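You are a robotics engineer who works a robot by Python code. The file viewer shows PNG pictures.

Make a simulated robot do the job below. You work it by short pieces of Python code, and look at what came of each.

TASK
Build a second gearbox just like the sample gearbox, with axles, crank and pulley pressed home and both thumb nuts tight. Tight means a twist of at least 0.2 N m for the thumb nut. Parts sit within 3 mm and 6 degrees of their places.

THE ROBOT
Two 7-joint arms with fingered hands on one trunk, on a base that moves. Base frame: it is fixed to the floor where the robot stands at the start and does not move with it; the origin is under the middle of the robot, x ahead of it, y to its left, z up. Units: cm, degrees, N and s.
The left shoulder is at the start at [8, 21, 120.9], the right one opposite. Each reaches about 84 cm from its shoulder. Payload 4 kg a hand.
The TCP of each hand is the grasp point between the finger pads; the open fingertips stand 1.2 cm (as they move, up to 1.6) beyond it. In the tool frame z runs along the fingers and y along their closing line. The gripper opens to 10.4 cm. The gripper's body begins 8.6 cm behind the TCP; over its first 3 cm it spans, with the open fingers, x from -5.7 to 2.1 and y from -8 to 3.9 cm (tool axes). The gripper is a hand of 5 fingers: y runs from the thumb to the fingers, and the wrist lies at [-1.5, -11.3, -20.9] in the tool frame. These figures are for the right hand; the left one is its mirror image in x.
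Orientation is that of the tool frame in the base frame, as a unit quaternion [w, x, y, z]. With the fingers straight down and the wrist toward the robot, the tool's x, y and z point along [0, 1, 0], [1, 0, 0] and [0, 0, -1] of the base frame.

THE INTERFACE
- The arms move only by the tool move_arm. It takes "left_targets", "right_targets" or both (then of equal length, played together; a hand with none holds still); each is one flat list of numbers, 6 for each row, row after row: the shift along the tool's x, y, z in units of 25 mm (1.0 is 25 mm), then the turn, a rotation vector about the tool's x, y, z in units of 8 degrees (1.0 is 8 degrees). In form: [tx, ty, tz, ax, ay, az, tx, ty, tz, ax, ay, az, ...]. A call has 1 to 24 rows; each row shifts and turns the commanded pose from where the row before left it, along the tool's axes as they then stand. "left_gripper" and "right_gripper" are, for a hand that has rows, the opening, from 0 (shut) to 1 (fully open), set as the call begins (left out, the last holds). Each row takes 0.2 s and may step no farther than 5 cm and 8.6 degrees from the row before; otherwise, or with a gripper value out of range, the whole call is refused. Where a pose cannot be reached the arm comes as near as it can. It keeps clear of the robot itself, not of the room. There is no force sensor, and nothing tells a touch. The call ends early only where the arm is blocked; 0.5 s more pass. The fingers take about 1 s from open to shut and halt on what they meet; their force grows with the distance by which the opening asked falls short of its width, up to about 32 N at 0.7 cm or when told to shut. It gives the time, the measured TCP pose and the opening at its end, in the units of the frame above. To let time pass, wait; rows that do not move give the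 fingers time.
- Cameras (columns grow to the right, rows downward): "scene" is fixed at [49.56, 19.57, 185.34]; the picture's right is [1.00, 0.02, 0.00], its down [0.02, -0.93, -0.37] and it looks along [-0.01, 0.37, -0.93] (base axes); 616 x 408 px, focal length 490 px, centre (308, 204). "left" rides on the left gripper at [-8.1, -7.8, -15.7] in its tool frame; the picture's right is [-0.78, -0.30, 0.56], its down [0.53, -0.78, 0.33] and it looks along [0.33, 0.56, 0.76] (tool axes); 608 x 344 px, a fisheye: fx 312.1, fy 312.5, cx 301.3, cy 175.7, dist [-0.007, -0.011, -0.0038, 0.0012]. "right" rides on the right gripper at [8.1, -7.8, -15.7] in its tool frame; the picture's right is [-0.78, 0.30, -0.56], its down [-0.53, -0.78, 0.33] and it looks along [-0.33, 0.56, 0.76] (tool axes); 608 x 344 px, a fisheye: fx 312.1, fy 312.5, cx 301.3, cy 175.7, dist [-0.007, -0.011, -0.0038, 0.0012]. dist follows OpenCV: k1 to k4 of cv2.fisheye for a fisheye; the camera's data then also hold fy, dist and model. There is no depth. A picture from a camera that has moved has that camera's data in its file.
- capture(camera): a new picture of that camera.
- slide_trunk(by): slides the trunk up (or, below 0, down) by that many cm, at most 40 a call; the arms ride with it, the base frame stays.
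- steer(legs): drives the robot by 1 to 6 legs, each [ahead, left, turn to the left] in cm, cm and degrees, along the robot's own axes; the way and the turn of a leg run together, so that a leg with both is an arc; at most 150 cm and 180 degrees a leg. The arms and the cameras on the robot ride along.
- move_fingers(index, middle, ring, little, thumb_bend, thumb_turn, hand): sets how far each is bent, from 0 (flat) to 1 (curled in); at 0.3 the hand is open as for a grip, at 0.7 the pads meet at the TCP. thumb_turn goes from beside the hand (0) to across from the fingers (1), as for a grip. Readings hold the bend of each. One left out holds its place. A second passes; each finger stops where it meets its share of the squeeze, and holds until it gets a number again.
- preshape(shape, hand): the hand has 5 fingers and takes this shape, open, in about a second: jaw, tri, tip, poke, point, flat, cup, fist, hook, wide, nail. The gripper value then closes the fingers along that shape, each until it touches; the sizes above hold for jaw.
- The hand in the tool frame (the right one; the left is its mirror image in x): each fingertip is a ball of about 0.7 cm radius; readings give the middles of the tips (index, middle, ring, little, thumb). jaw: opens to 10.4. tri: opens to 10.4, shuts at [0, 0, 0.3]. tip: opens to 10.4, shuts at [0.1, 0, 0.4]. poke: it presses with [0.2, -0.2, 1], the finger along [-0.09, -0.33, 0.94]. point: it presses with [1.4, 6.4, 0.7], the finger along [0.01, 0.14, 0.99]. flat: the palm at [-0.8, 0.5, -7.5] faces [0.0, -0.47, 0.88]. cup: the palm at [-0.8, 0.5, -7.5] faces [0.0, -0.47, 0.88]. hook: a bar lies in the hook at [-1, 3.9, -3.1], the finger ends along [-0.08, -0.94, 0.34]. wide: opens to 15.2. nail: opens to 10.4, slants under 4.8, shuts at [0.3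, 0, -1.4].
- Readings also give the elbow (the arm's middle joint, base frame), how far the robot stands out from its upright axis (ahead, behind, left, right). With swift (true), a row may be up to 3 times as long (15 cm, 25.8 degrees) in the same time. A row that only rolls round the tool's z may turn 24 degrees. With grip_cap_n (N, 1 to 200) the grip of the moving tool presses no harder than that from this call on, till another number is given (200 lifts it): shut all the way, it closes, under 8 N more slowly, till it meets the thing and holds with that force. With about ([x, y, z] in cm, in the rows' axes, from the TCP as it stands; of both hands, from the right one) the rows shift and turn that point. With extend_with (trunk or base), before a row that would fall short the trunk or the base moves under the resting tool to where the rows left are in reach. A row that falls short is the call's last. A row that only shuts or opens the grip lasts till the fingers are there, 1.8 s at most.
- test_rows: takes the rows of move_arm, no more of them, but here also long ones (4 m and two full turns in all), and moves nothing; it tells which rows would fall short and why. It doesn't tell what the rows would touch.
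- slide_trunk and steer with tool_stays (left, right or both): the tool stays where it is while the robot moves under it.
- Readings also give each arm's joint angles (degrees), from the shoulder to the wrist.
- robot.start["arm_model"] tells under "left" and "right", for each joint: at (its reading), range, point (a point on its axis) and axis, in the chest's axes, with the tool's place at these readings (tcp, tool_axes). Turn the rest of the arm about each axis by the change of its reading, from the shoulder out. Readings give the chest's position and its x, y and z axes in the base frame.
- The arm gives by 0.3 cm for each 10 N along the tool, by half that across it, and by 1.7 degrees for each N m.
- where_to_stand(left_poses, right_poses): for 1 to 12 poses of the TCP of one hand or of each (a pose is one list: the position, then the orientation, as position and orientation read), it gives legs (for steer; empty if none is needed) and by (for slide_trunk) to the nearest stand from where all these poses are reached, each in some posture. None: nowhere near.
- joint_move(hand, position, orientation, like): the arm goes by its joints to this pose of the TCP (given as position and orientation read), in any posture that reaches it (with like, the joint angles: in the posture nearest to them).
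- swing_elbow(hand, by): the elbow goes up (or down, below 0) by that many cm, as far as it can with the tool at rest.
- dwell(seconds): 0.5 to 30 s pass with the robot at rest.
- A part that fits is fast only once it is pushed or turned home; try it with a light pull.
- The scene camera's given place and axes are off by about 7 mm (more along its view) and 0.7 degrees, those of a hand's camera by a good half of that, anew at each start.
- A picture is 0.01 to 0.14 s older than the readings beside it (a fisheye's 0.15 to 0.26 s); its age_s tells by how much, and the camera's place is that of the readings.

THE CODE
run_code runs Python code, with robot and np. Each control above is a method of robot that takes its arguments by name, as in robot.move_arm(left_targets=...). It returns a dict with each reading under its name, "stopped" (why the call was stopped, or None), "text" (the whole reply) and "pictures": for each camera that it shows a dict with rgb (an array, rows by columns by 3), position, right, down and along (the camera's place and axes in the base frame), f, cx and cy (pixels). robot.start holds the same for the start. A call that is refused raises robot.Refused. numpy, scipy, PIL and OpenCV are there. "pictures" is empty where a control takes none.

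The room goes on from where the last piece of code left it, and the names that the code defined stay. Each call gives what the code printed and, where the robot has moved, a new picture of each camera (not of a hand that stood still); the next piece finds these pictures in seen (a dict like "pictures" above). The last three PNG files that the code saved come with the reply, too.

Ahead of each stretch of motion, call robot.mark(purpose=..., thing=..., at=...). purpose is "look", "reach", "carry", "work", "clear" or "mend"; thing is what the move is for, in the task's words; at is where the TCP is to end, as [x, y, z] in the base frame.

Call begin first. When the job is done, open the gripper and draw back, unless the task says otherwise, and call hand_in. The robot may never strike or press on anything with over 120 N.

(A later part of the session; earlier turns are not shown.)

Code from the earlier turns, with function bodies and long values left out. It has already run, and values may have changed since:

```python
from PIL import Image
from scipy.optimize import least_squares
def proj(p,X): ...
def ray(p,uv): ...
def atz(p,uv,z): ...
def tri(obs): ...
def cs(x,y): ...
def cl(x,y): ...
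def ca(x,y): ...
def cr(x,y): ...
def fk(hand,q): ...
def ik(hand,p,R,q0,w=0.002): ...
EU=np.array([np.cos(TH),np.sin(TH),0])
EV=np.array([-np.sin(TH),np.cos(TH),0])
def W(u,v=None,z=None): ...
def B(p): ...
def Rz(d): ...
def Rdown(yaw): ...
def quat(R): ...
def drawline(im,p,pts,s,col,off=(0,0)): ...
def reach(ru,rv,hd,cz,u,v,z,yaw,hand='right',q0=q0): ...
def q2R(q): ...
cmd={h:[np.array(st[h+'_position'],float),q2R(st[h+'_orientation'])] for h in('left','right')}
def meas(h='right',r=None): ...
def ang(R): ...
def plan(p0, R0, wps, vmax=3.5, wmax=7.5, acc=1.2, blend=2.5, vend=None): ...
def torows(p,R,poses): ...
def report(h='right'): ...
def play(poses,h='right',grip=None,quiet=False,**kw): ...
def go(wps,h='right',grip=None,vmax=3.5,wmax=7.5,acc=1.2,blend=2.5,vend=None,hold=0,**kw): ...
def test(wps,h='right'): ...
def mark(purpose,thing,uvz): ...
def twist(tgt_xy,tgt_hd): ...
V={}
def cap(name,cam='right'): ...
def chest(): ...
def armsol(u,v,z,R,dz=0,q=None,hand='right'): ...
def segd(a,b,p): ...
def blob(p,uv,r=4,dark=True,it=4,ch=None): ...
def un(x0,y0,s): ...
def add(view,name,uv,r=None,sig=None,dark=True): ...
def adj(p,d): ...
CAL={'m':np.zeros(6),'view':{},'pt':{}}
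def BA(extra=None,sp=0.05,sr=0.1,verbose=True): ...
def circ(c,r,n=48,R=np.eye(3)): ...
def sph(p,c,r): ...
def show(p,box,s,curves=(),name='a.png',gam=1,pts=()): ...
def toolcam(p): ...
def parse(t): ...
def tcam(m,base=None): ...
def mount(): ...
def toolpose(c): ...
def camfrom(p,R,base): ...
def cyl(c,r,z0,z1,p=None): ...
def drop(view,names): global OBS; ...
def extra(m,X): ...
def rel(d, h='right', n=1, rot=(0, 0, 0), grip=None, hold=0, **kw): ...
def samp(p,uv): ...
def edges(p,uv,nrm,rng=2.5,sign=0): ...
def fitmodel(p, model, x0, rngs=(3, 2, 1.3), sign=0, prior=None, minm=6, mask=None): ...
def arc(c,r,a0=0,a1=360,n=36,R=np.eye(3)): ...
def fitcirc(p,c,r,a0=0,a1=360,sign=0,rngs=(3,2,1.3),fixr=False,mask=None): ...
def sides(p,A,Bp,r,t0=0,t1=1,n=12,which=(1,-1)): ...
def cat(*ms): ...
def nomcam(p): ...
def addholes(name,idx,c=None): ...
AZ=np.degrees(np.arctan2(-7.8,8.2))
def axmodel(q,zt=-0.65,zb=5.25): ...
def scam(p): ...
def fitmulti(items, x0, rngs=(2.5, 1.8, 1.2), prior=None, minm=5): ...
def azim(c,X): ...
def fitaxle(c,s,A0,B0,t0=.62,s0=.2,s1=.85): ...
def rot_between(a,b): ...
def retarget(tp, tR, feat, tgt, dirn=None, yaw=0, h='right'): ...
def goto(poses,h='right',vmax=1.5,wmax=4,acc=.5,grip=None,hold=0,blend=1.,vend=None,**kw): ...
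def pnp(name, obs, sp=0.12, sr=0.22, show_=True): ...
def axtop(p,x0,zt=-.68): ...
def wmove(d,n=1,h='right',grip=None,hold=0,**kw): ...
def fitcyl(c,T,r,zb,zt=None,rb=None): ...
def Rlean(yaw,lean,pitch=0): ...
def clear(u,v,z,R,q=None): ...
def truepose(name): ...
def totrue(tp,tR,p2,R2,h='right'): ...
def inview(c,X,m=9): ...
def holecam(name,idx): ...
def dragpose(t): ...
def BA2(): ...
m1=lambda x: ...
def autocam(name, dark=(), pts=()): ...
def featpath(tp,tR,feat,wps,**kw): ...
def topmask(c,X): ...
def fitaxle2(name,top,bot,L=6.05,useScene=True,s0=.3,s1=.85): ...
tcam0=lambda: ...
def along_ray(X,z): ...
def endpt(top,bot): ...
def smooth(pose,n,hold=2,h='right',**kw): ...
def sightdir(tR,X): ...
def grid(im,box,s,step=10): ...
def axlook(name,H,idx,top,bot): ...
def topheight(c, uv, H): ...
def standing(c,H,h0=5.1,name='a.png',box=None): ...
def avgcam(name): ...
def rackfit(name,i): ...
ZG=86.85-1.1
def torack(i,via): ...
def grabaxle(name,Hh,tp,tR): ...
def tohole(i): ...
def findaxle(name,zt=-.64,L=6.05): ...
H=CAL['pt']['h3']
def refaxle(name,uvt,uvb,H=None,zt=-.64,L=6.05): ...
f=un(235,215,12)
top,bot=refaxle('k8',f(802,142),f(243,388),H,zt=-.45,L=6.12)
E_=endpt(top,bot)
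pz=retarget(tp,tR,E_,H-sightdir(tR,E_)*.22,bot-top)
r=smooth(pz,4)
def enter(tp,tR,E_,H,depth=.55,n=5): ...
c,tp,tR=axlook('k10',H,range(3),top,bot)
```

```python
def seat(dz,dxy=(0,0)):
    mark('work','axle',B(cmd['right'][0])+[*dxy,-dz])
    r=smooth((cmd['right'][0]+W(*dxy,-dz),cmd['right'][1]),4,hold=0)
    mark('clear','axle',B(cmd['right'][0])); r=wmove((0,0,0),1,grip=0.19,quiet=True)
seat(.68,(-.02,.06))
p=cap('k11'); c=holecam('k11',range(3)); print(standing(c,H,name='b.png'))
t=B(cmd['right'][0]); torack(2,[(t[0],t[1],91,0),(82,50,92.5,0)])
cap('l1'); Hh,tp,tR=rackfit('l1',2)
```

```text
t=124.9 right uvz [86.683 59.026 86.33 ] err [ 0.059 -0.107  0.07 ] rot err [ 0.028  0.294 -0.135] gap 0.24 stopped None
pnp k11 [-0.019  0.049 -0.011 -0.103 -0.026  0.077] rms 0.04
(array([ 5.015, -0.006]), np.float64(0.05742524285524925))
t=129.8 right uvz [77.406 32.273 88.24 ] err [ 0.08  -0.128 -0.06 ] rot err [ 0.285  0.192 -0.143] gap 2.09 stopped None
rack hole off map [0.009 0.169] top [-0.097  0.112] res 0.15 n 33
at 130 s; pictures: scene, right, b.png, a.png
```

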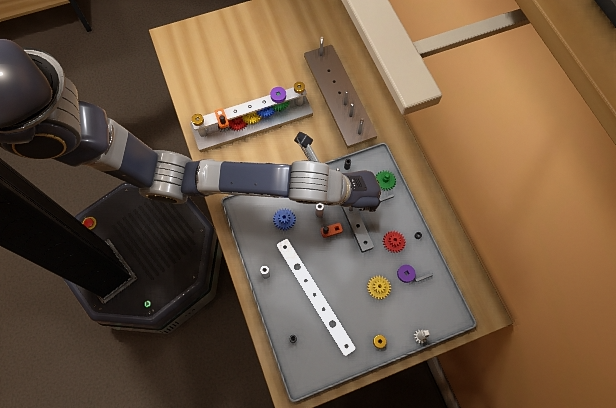

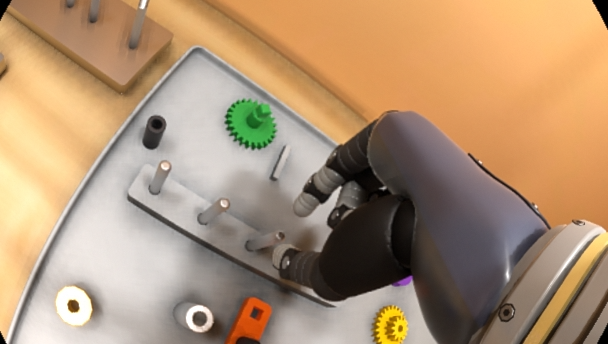

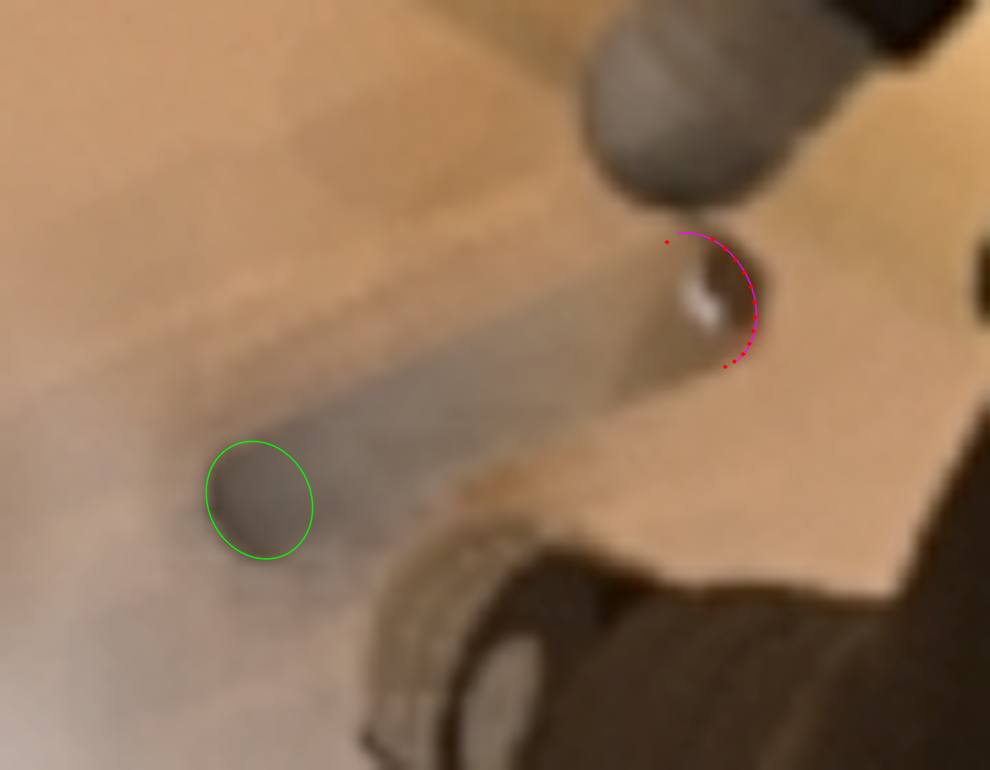

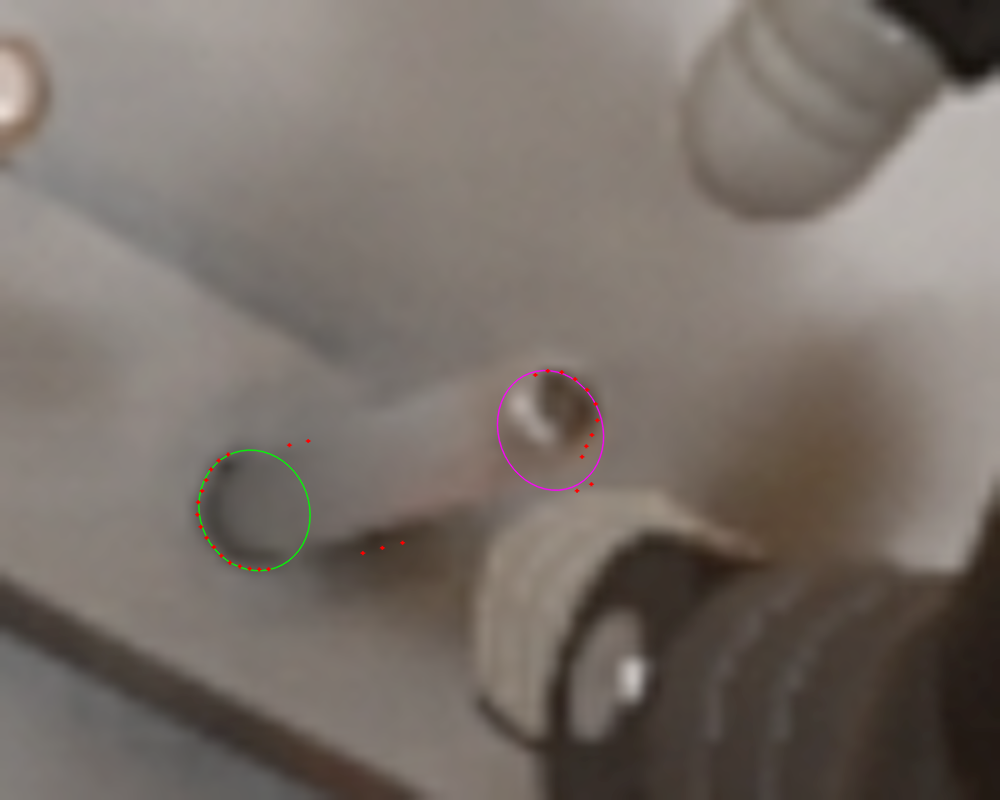

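```python
GP=np.array([.07,-.08,.33])
def rackhole(name):
    q=tcam(CAL['m'],V[name]); tp,tR=toolpose(avgcam(name)); z=tp[2]-CAL['pt']['r2'][2]; best=None
    for dx in np.arange(-.25,.45,.07):
        for dy in np.arange(-.45,.3,.07):
            a,b=arc([dx,dy,z],.47,AZ-85,AZ+85,16); uv=proj(q,a); n=proj(q,b)-uv; n/=np.linalg.norm(n,axis=1)[:,None]
            g=(samp(q,uv+n)-samp(q,uv-.8*n)).sum(1).mean()
            if best is None or g>best[0]: best=(g,dx,dy)
    x,e,res=fitmodel(q,lambda x:arc([x[0],x[1],z],.47,AZ-85,AZ+85,16),best[1:],rngs=(1.3,1.1),sign=1)
    return np.r_[x,z]
def grabaxle(name,Hh,tp,tR):
    pz=retarget(tp,tR,GP,np.r_[Hh[:2],ZG]); mark('reach','axle',B(pz[0]))
    smooth(pz,5,hold=1)
    cap(name+'o'); X=rackhole(name+'o'); print('hole in tool',X); d=X[:2]-GP[:2]
    cvs=[circ([GP[0],GP[1],-.55],.39),circ(X,.47)]
    im1=show(tcam(CAL['m'],V[name+'o']),(235,200,325,275),8,cvs,gam=.8,name=None)
    if abs(d[0])>.09 or abs(d[1])>.2:
        smooth((cmd['right'][0]+cmd['right'][1]@np.r_[d,0],cmd['right'][1]),2,hold=0,quiet=True)
    r=wmove((0,0,0),1,grip=0,grip_cap_n=8,hold=1); print(r['right_fingertips'][0],r['right_fingertips'][4])
    cap(name); print('hole in tool',rackhole(name))
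    Image.fromarray(np.hstack([im1,show(tcam(CAL['m'],V[name]),(235,200,325,275),8,cvs,gam=.8,name=None)])).save('a.png')
grabaxle('l2',Hh,tp,tR)
```

```text
t=131.2 right uvz [77.271 32.392 85.9  ] err [ 0.066 -0.224 -0.193] rot err [ 0.285  0.192 -0.143] gap 2.09 stopped None
hole in tool [-0.033 -0.128  3.908]
t=133.5 right uvz [77.195 32.445 86.06 ] err [ 0.038 -0.068 -0.033] rot err [ 0.285  0.192 -0.143] gap 0.36 stopped None
[0.1, 0.87, 0.43] [0.02, -0.91, 0.31]
hole in tool [0.046 0.066 4.047]
at 134 s; pictures: scene, right, a.png
```

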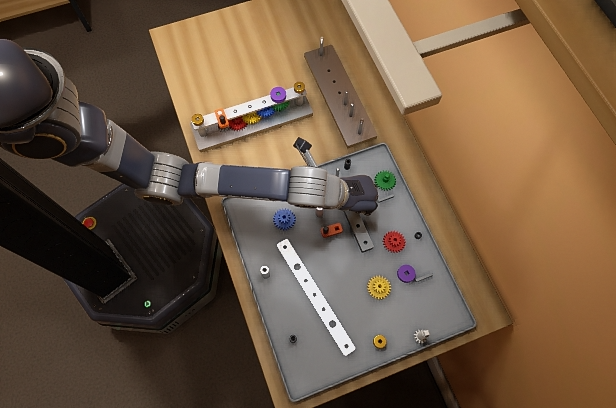

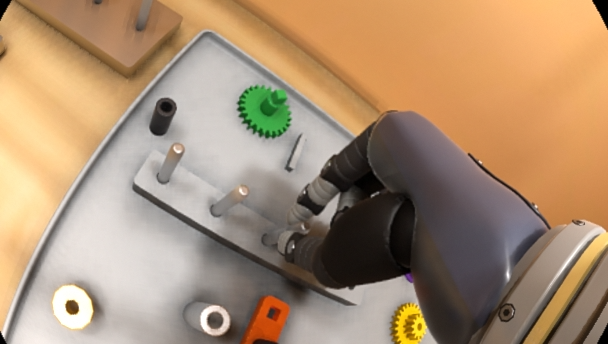

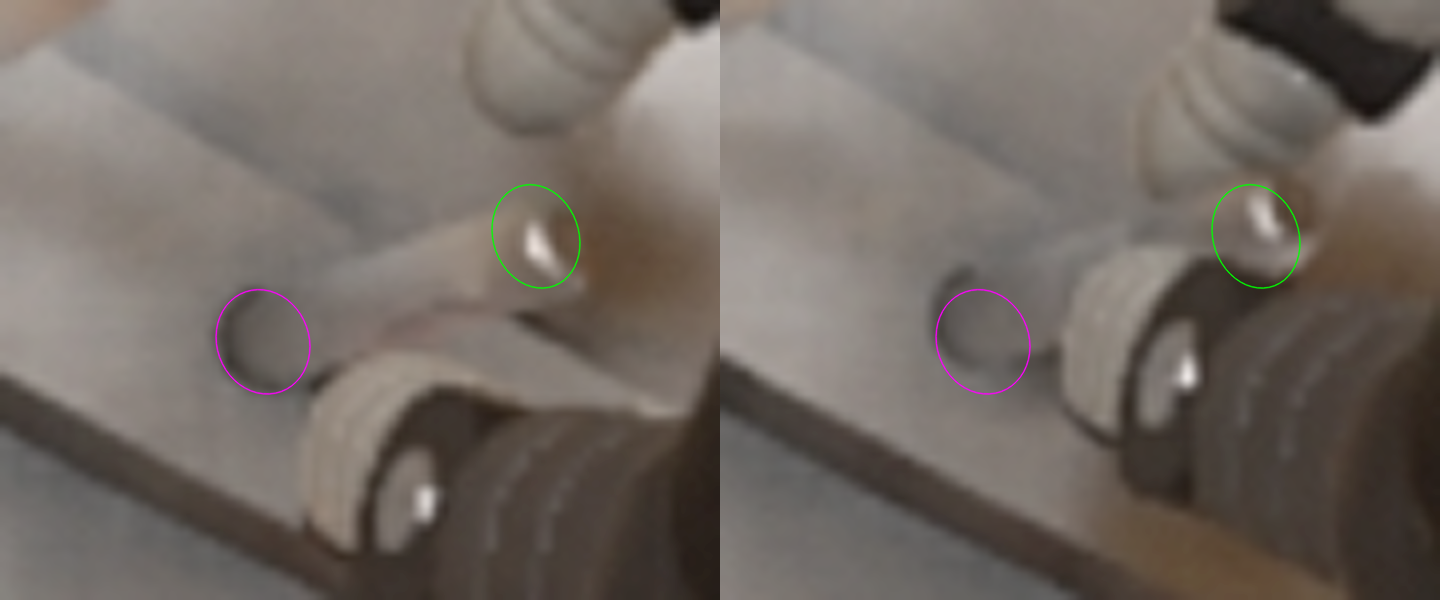

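```python
ZP=CAL['pt']['h4'][2]
def line(a,b,out,n=14): 
    P=np.linspace(a,b,n); return P,P+.01*np.array(out)
def pedges(x):
    return cat(line(W(x[0],57,ZP),W(x[1],76.3,ZP),-EU,24),line(W(x[2],63,ZP),W(x[3],76.3,ZP),EU,16),line(W(83.5,x[4],ZP),W(86.3,x[5],ZP),EV,8))
xs=[]
for n in ('j1','j2','j5','k5','k6','k8','k9','m1'):
    c=CAL['C'][n]
    x,e,res=fitmodel(c,pedges,[82.8,82.8,91,90.9,77.3,77.3],rngs=(3,1.5,1.2),mask=lambda uv:(uv[:,0]>4)&(uv[:,1]<338)); xs.append(x); print(n,x,res)
PE=np.median(xs,0)
xs=[]
for n in ('j1','j2','j5','k5','k6','k8','k9','m1'):
    c=CAL['C'][n]; S_=np.r_[CAL['pt']['studA'][:2],ZP]; az=azim(c,S_)
    X,r_,e,res=fitcirc(c,S_,.39,az-80,az+80,sign=1,rngs=(2,1.2),fixr=True); xs.append(X)
print(B(np.array(xs))); SA=np.median(xs,0)
def platecam(name,idx,verbose=True):
    c0=avgcam(name); d=np.zeros(6)
    def model(c):
        az=azim(c,SA); ms=[pedges(PE),arc(SA,.39,az-80,az+80,10)]; w=[np.full(48,.45),np.full(10,.7)]; sg=[np.zeros(48),np.ones(10)]
        for i in idx: ms.append(arc(CAL['pt']['h%d'%i],.397,0,360,20)); w.append(np.ones(20)); sg.append(np.ones(20))
        return (*cat(*ms),np.concatenate(w),np.concatenate(sg))
    a,b,w,sg=model(c0)
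    for rg in (4,2.5,1.5,1.2):
        c=adj(c0,d); uv=proj(c,a); n=proj(c,b)-uv; n/=np.linalg.norm(n,axis=1)[:,None]
        e0,m0=edges(c,uv,n,rg,0); e1,m1_=edges(c,uv,n,rg,1); e=np.where(sg[:,None]>0,e1,e0); m=np.where(sg>0,m1_,m0)
        ok=(m>8)&(uv[:,0]>5)&(uv[:,1]>5)&(uv[:,1]<338)&(uv[:,0]<272)
        s=least_squares(lambda d:np.r_[d/([.09]*3+[.15]*3),(w*((proj(adj(c0,d),a)-e)*n).sum(1))[ok]/.35],d,loss='soft_l1'); d=s.x
    c=adj(c0,d); CAL['C'][name]=c
    if verbose: print('platecam',name,d,'med %.2f'%np.median(np.abs(((proj(c,a)-e)*n).sum(1))[ok]))
    return c
for n in ('k8','k9','k10'):
    ref=CAL['C'][n]; u0=proj(ref,CAL['pt']['h2'])[0]; c=platecam(n,[]); print(proj(c,CAL['pt']['h2'])[0]-u0); CAL['C'][n]=ref
holecam=platecam
def tohole(i):
    H=B(CAL['pt']['h%d'%i]); t=B(cmd['right'][0]); e=(H[0]-.0,H[1]+.0,H[2]+5.8+1.9)
    mark('carry','axle',e)
    ps=plan(*cmd['right'],[(W(t[0],t[1],t[2]+2.4),cmd['right'][1])],1.0,4,.5,vend=1.0)
    ps+=plan(*ps[-1],[(W(t[0],t[1]+1,95.3),Rdown(0)),(W(83,H[1]-3,95.3),Rdown(0)),(W(e[0],e[1],93),Rdown(0)),(W(*e),Rdown(0))],3.2,7,1.1,3,vend=.25)
    r=play(ps+[ps[-1]]); print(r['right_fingertips'][0],r['right_fingertips'][4])
tohole(2); H=CAL['pt']['h2']
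cap('l5'); c=holecam('l5',range(3)); tp,tR=toolpose(c)
show(c,(230,205,330,275),10,[circ(H,.4)],gam=.8)
```

```text
j1 [82.877 82.732 90.873 90.786 77.302 77.332] 0.061608589127216215
j2 [82.865 82.745 90.86  90.785 77.286 77.316] 0.07828484722716857
j5 [82.871 82.724 90.867 90.8   77.305 77.335] 0.09035411049956266
k5 [82.861 82.755 90.86  90.803 77.314 77.336] 0.06783866649261291
k6 [82.856 82.756 90.877 90.789 77.297 77.343] 0.10060330470477771
k8 [82.862 82.749 90.876 90.799 77.3   77.346] 0.07222037974982393
k9 [82.86  82.748 90.87  90.787 77.286 77.354] 0.08055110802573896
m1 [82.87  82.736 90.858 90.79  77.283 77.328] 0.08694260320951254
[[86.763 75.095 81.797]
 [86.769 75.086 81.797]
 [86.772 75.111 81.797]
 [86.791 75.118 81.797]
 [86.783 75.111 81.797]
 [86.782 75.114 81.797]
 [86.782 75.103 81.797]
 [86.771 75.079 81.797]]
platecam k8 [-0.003 -0.039 -0.039  0.011 -0.027  0.077] med 0.07
[0.117 0.047]
platecam k9 [ 0.045  0.    -0.027 -0.04   0.05   0.118] med 0.06
[0.055 0.118]
platecam k10 [ 0.076 -0.06  -0.02   0.014  0.05   0.184] med 0.09
[0.369 0.133]
t=138.4 right uvz [86.935 62.505 89.6  ] err [ 0.082 -0.098  0.103] rot err [ 0.285  0.192 -0.143] gap 0.32 stopped None
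[0.26, 0.89, 0.36] [0.16, -0.81, 0.31]
platecam l5 [ 0.013  0.073  0.036 -0.031 -0.017 -0.007] med 0.09
at 138 s; pictures: scene, right, a.png
```

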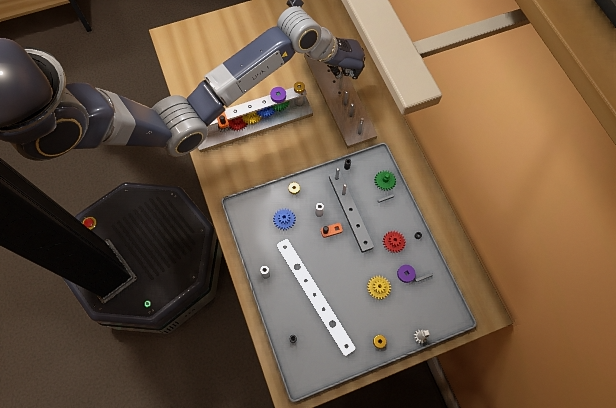

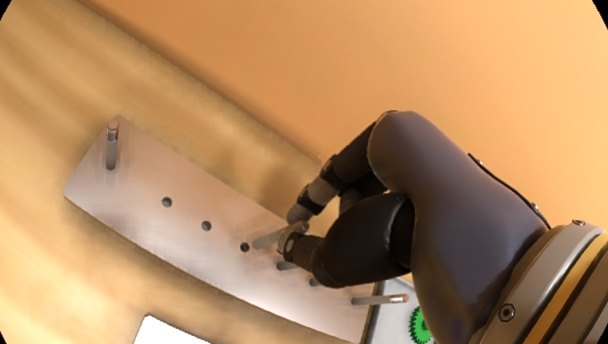

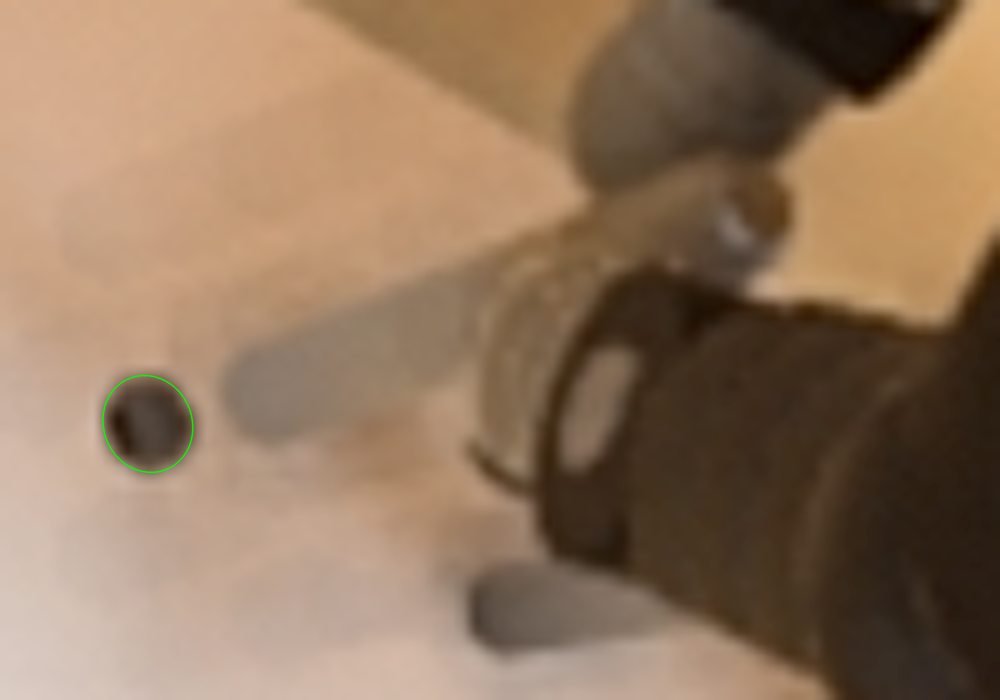

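```python
f=un(230,205,10)
top,bot=refaxle('l5',f(738,215),f(268,392),H,zt=-.5,L=6.12); E_=endpt(top,bot); print('end-hole',B(tp+tR@E_-H))
pz=retarget(tp,tR,E_,H-sightdir(tR,E_)*.3,bot-top)
mark('carry','axle',B(pz[0])); r=smooth(pz,6)
c,tp,tR=axlook('l6',H,range(2),top,bot)
```

```text
top [ 0.006  0.204 -0.5  ] bot [ 0.067 -0.05   5.62 ] res 0.07
end-hole [-0.045 -0.079  1.996]
t=140.1 right uvz [86.659 62.757 87.8  ] err [ 0.123 -0.111  0.004] rot err [ 0.281  0.149 -0.147] gap 0.32 stopped None
platecam l6 [ 0.083  0.005 -0.027 -0.038  0.053  0.035] med 0.08
end-hole [-0.04   0.115  0.295] along sight [0.08  0.001] tilt [ 0.039 -0.007]
at 140 s; pictures: scene, right, b.png, a.png
```

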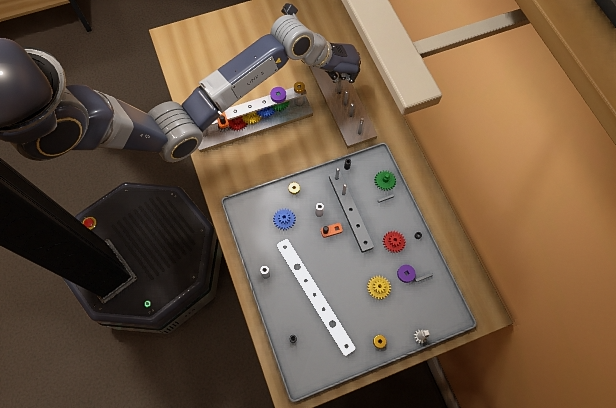

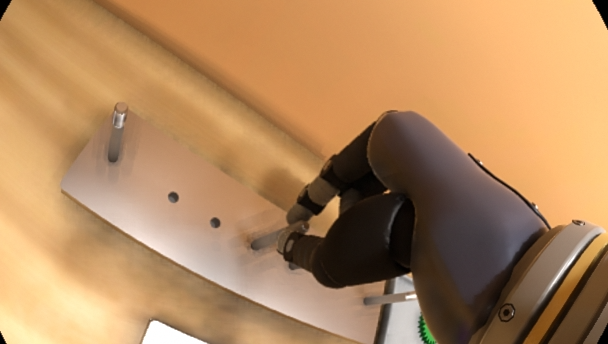

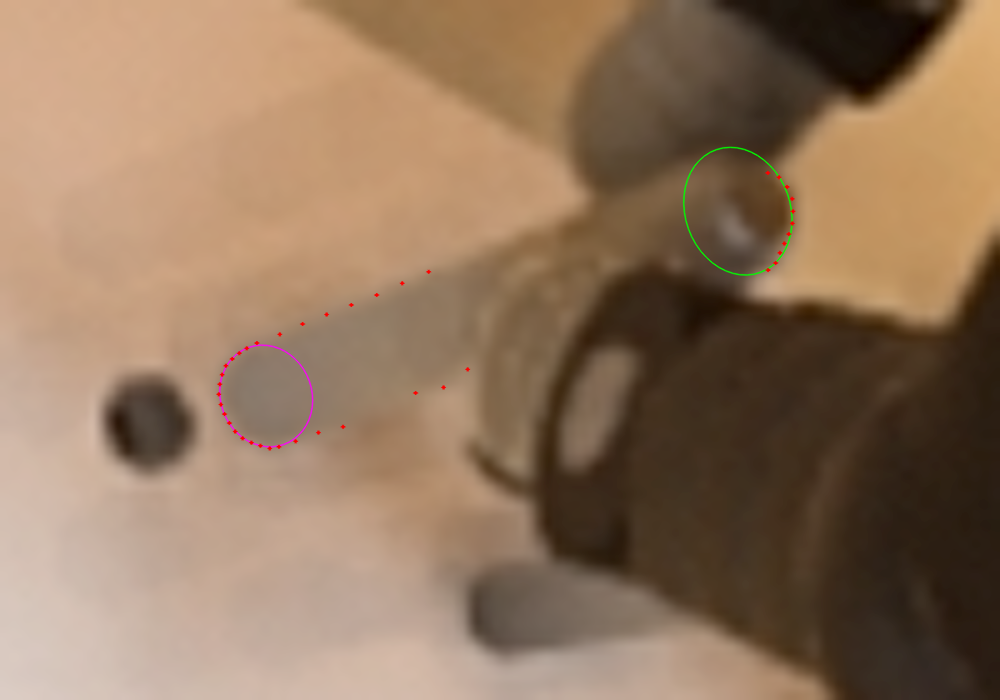

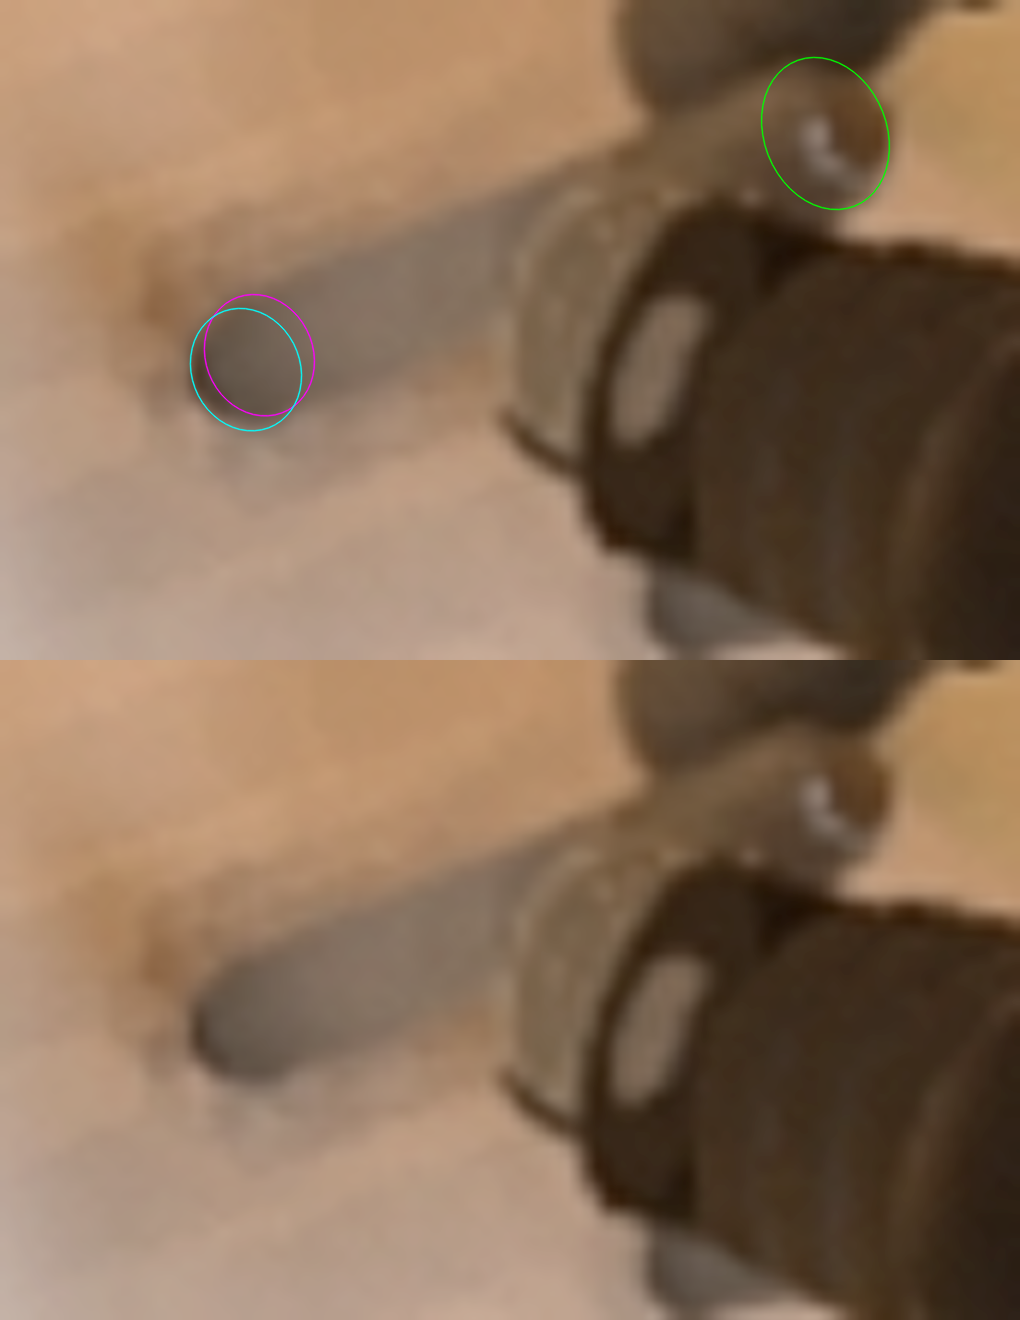

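```python
enter(tp,tR,E_,H)
c,tp,tR=axlook('l7',H,range(2),top,bot)
```

```text
t=141.6 right uvz [86.756 62.782 87.26 ] err [0.176 0.033 0.308] rot err [ 0.376  0.213 -0.145] gap 0.35 stopped None
[0.11, 0.8, 0.38] [0.16, -0.81, 0.31]
platecam l7 [ 0.06   0.081 -0.007 -0.079  0.033  0.05 ] med 0.08
end-hole [-0.012  0.09  -0.257] along sight [-0.117  0.189] tilt [0.037 0.086]
at 142 s; pictures: scene, right, a.png
```

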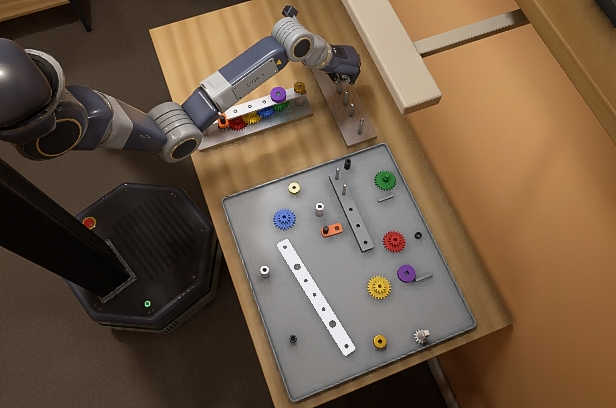

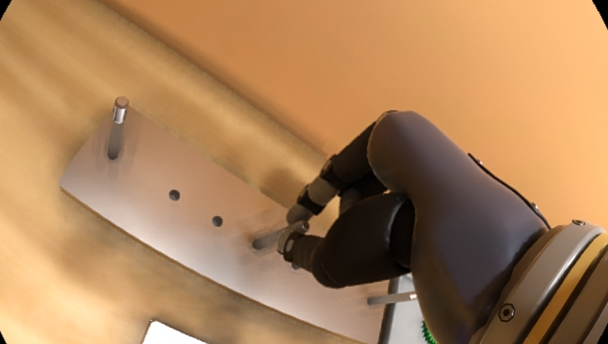

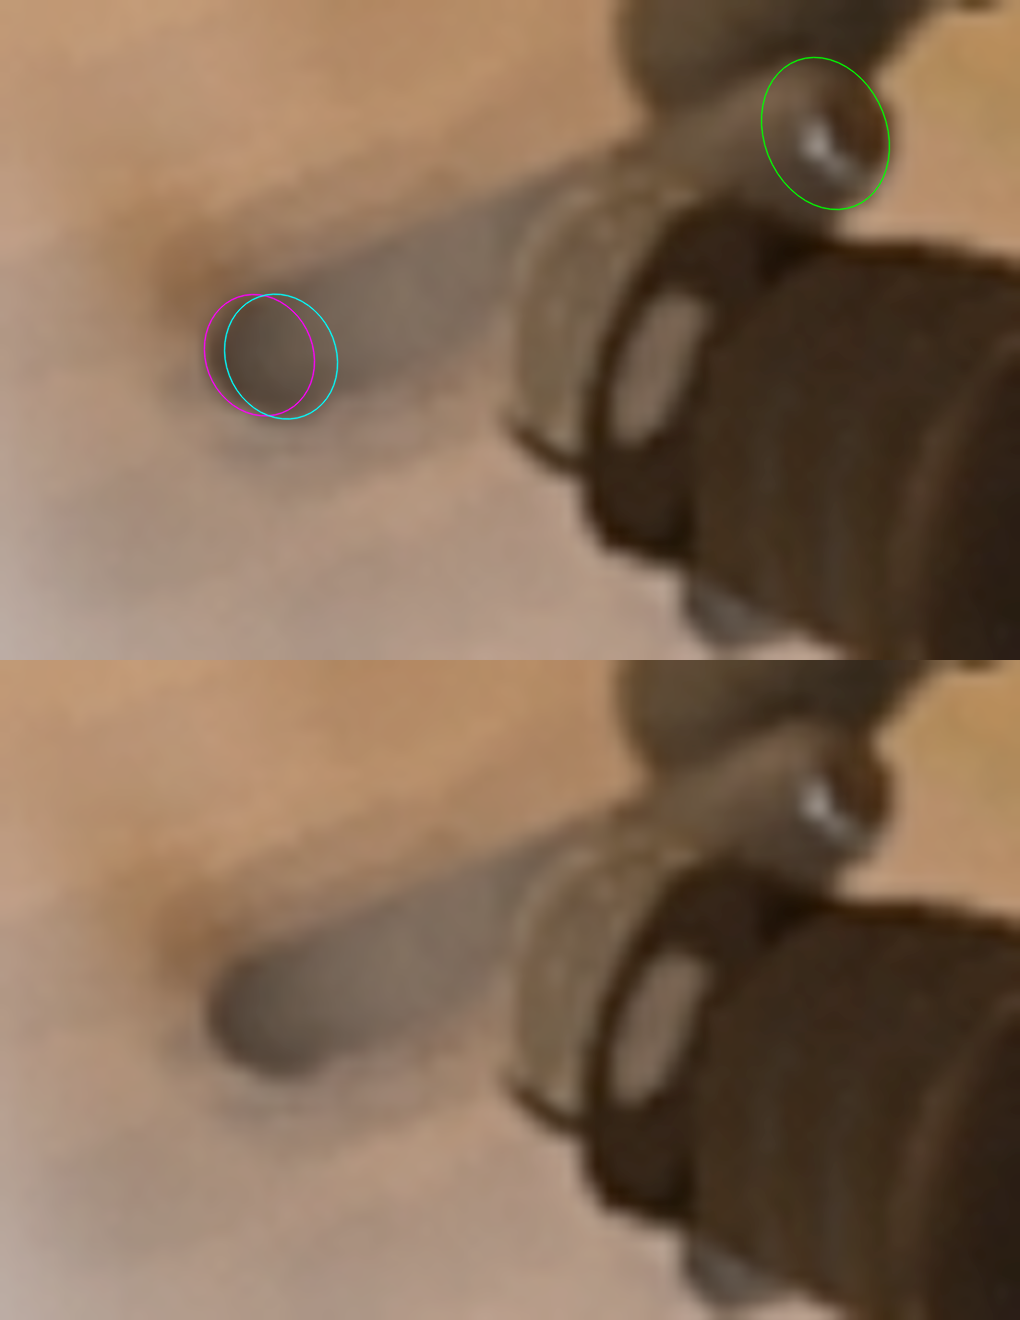

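```python
top=along_ray(top,-.68); bot=along_ray(bot,5.39); E_=endpt(top,bot); X=tp+tR@E_; print(top,bot,B(X-H))
mark('mend','axle',B(cmd['right'][0])+[.1,-.15,.5])
p0,R0=cmd['right']; d=-B(X-H); 
r=play([(p0+W(0,0,.25),R0),(p0+W(0,0,.48),R0),(p0+W(d[0]*.3,d[1]*.3,.52),R0),(p0+W(d[0]*.7,d[1]*.7,.5),R0),(p0+W(d[0]*.7,d[1]*.7,.5),R0),(p0+W(d[0]*.7,d[1]*.7,.5),R0)])
c,tp,tR=axlook('l8',H,range(2),top,bot)
```

```text
[ 0.1   0.11 -0.68] [ 0.152 -0.134  5.39 ] [-0.104  0.177 -0.031]
t=142.9 right uvz [86.646 62.589 87.67 ] err [-0.007 -0.035  0.218] rot err [ 0.443  0.119 -0.238] gap 0.31 stopped None
platecam l8 [ 0.015  0.014  0.052 -0.015  0.014 -0.026] med 0.08
end-hole [-0.07   0.059  0.31 ] along sight [ 0.057 -0.06 ] tilt [0.079 0.024]
at 143 s; pictures: scene, right, a.png
```

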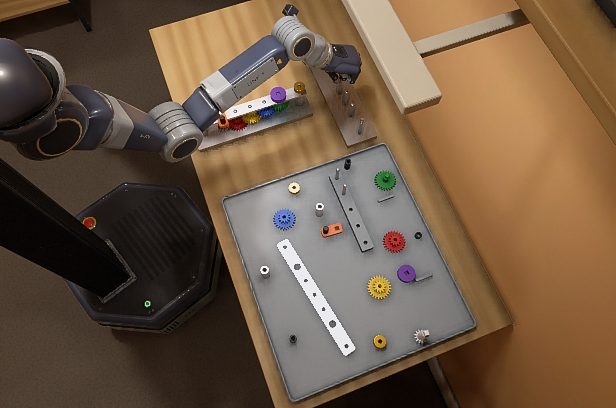

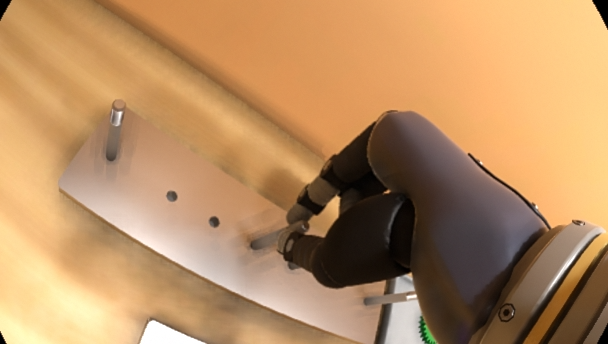

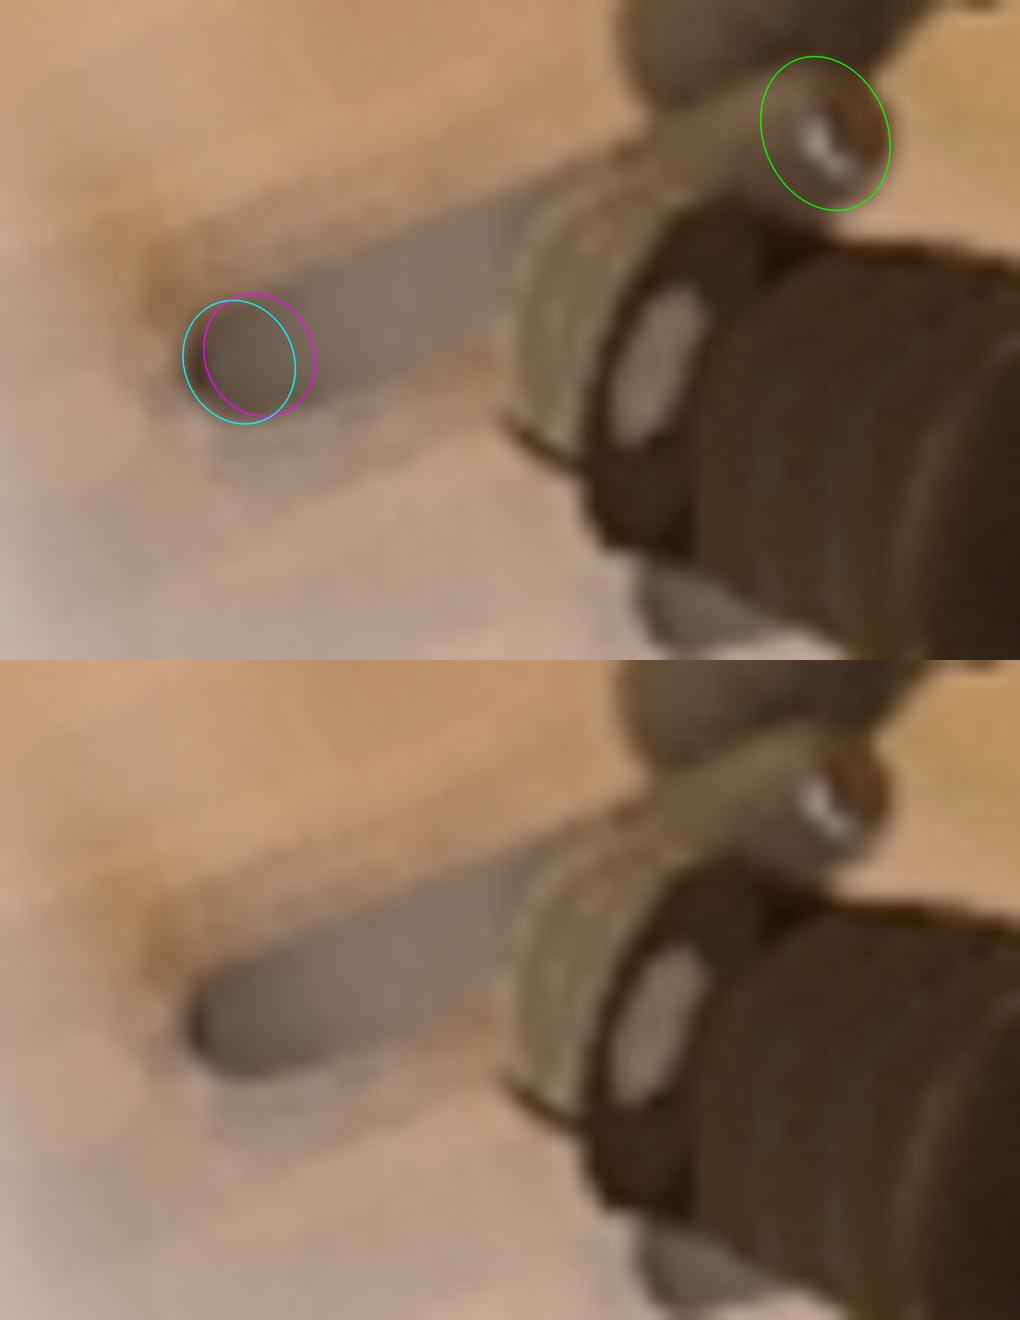

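```python
def mouth_enter(name,H,idx,top,bot,tp,tR,depth=.6):
    E_=endpt(top,bot)
    pz=retarget(tp,tR,E_,H+[0,0,.08]); mark('carry','axle',B(pz[0])); smooth(pz,3,hold=1,quiet=True)
    c,tp,tR=axlook(name+'a',H,idx,top,bot); Image.open('a.png').save('b.png')
    X=tp+tR@E_; off=(X+sightdir(tR,E_)*(X[2]-H[2])*.5-H)[:2]
    if np.linalg.norm(off)>.16: print('too far off',off); return c,tp,tR
    p0,R0=cmd['right']; d=np.r_[-off,0]; dz=X[2]-H[2]+depth; mark('work','axle',B(p0+d-[0,0,dz]))
    r=play([(p0+d*a-[0,0,dz*b],R0) for a,b in ((.6,0.02),(1,.1),(1,.35),(1,.7),(1,1),(1,1))]); print(r['right_fingertips'][0],r['right_fingertips'][4])
    return axlook(name+'b',H,idx,top,bot)
c,tp,tR=mouth_enter('l9',H,range(2),top,bot,tp,tR)
```

```text
platecam l9a [ 0.015  0.058  0.017 -0.082  0.012  0.039] med 0.07
end-hole [ 0.005  0.029 -0.005] along sight [0.003 0.031] tilt [ 0.051 -0.   ]
t=145.2 right uvz [86.818 62.401 86.79 ] err [ 0.099 -0.133  0.162] rot err [ 0.443  0.119 -0.238] gap 0.31 stopped None
[0.11, 0.8, 0.38] [0.16, -0.81, 0.31]
platecam l9b [-0.001  0.012 -0.024 -0.001 -0.006 -0.015] med 0.09
end-hole [ 0.055 -0.057 -0.53 ] along sight [-0.16   0.146] tilt [0.057 0.06 ]
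at 145 s; pictures: scene, right, b.png, a.png
```

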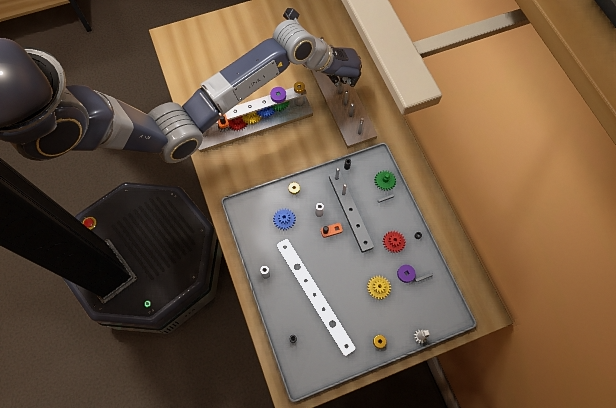

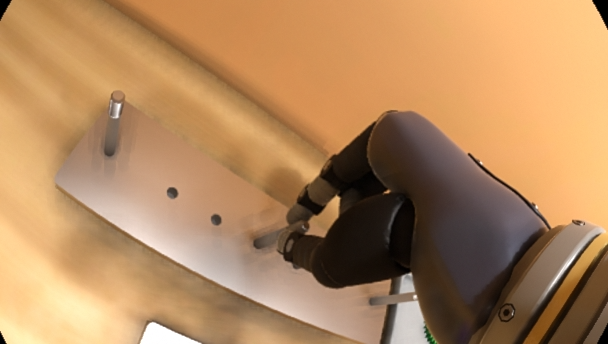

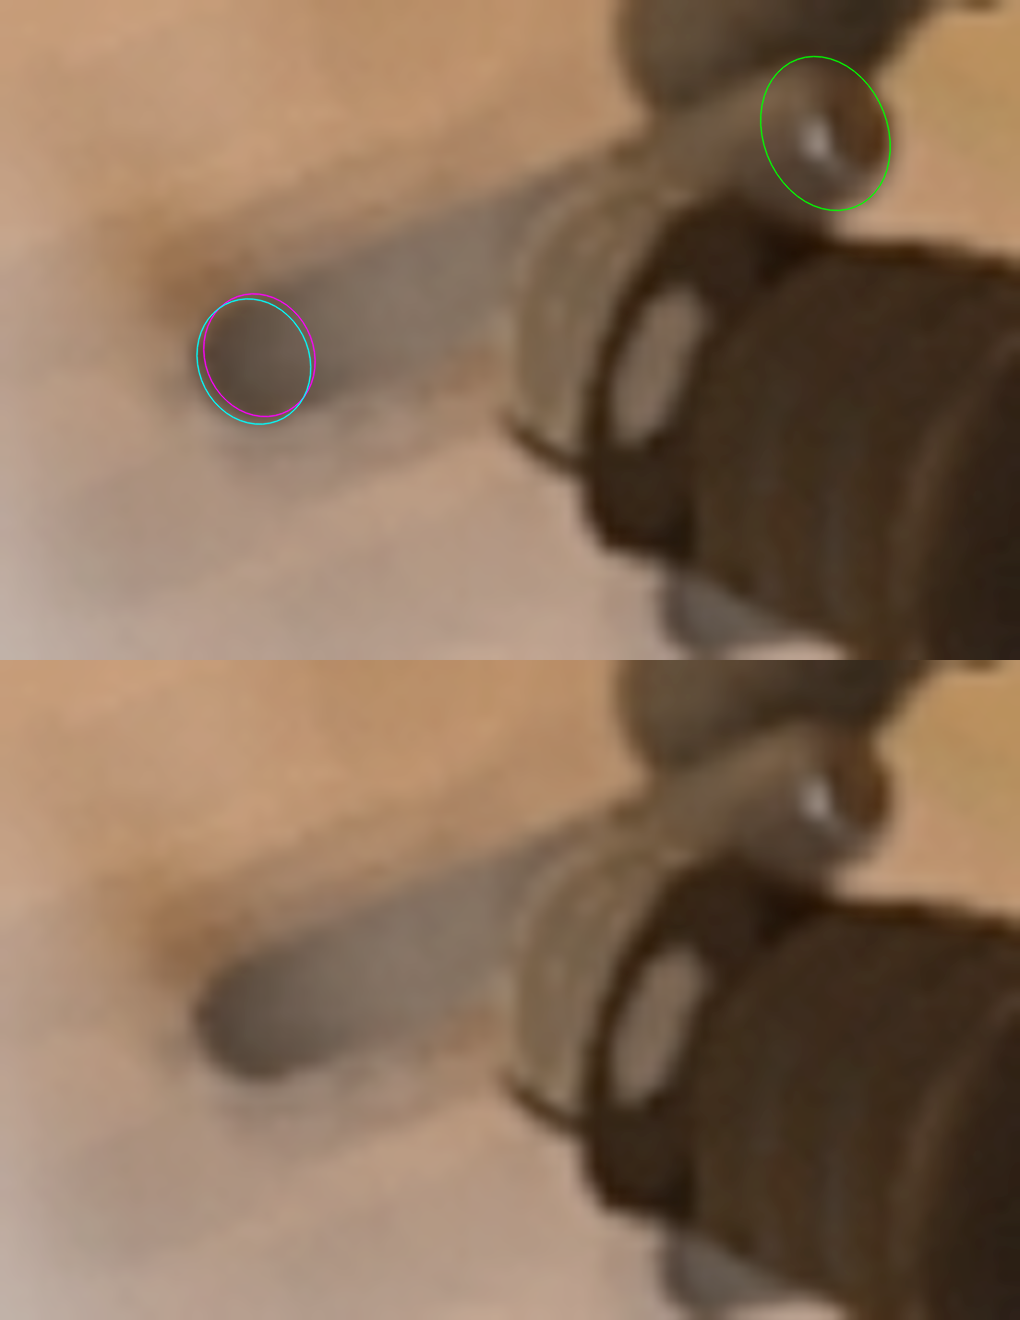

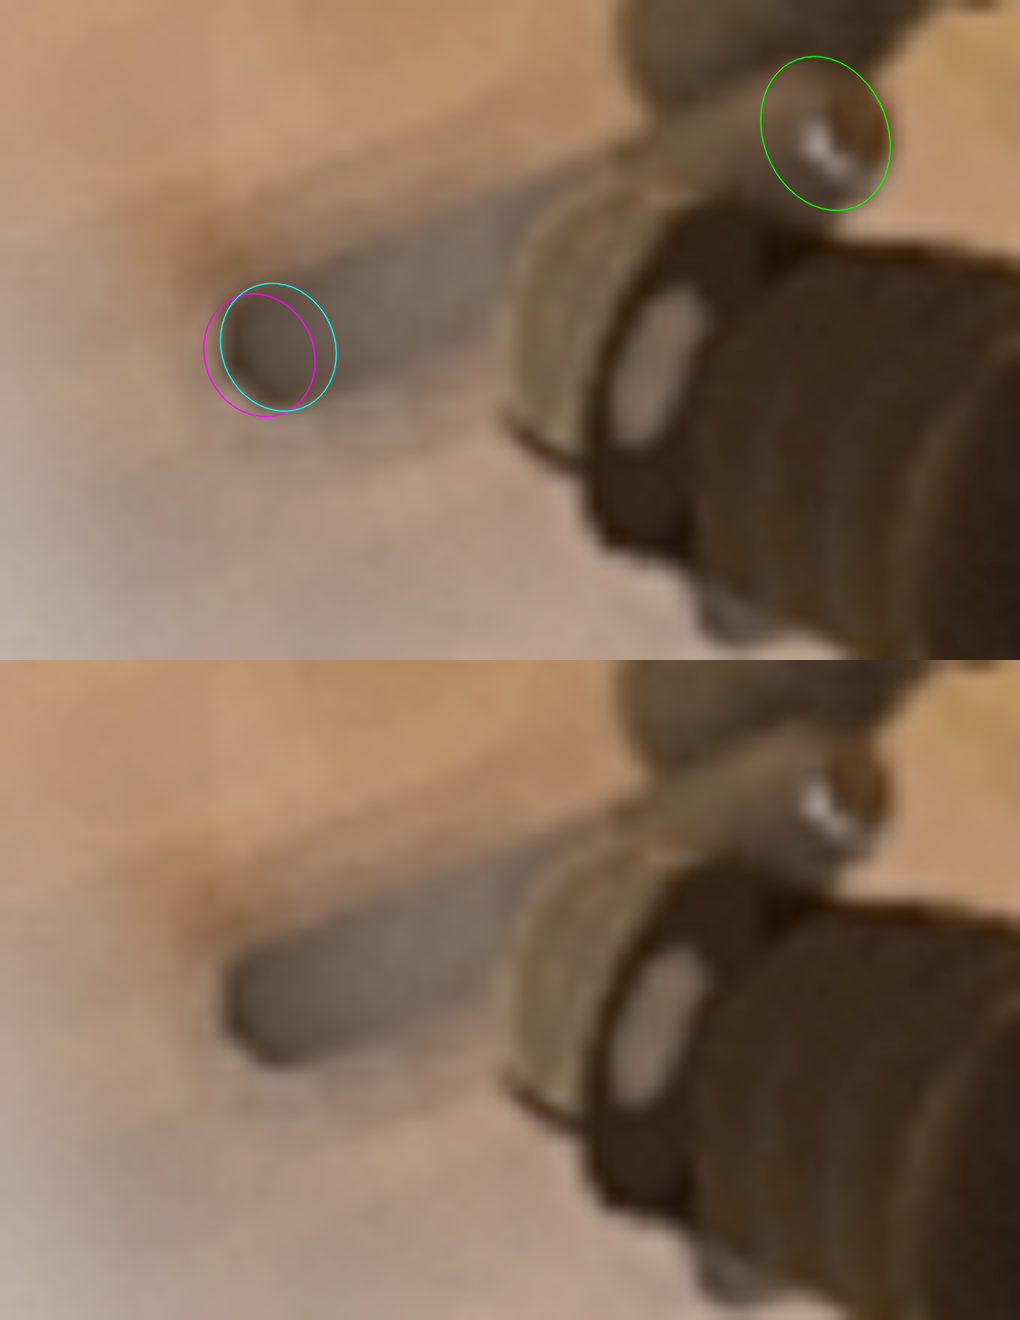

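```python
seat(.85,(-.03,.03))
p=cap('l10'); c=holecam('l10',range(2)); print(standing(c,H,name=None))
t=B(cmd['right'][0]); torack(1,[(t[0],t[1],91,0),(82,52,92.5,0)])
cap('n1'); Hh,tp,tR=rackfit('n1',1); Image.open('a.png').save('b.png')
grabaxle('n2',Hh,tp,tR)
```

```text
t=146.3 right uvz [86.918 62.544 86.08 ] err [ 0.229 -0.021  0.302] rot err [ 0.345  0.054 -0.144] gap 0.34 stopped None
platecam l10 [-0.004  0.011  0.025 -0.017 -0.016  0.027] med 0.09
(array([ 4.884, -0.011]), np.float64(0.045493275780308026))
t=151.1 right uvz [77.374 36.438 88.38 ] err [ 0.055 -0.145  0.08 ] rot err [ 0.318 -0.062 -0.079] gap 1.82 stopped None
rack hole off map [ 0.044 -0.029] top [ 0.007 -0.053] res 0.10 n 37
t=152.4 right uvz [77.25  36.532 86.14 ] err [ 0.056 -0.167  0.059] rot err [ 0.318 -0.062 -0.079] gap 1.82 stopped None
hole in tool [ 0.129 -0.178  4.022]
t=153.7 right uvz [77.237 36.526 86.13 ] err [ 0.043 -0.172  0.049] rot err [ 0.318 -0.062 -0.079] gap 0.3 stopped None
[0.12, 0.7, 0.38] [0.1, -0.99, 0.31]
hole in tool [ 0.015 -0.034  4.017]
at 154 s; pictures: scene, right, b.png, a.png
```

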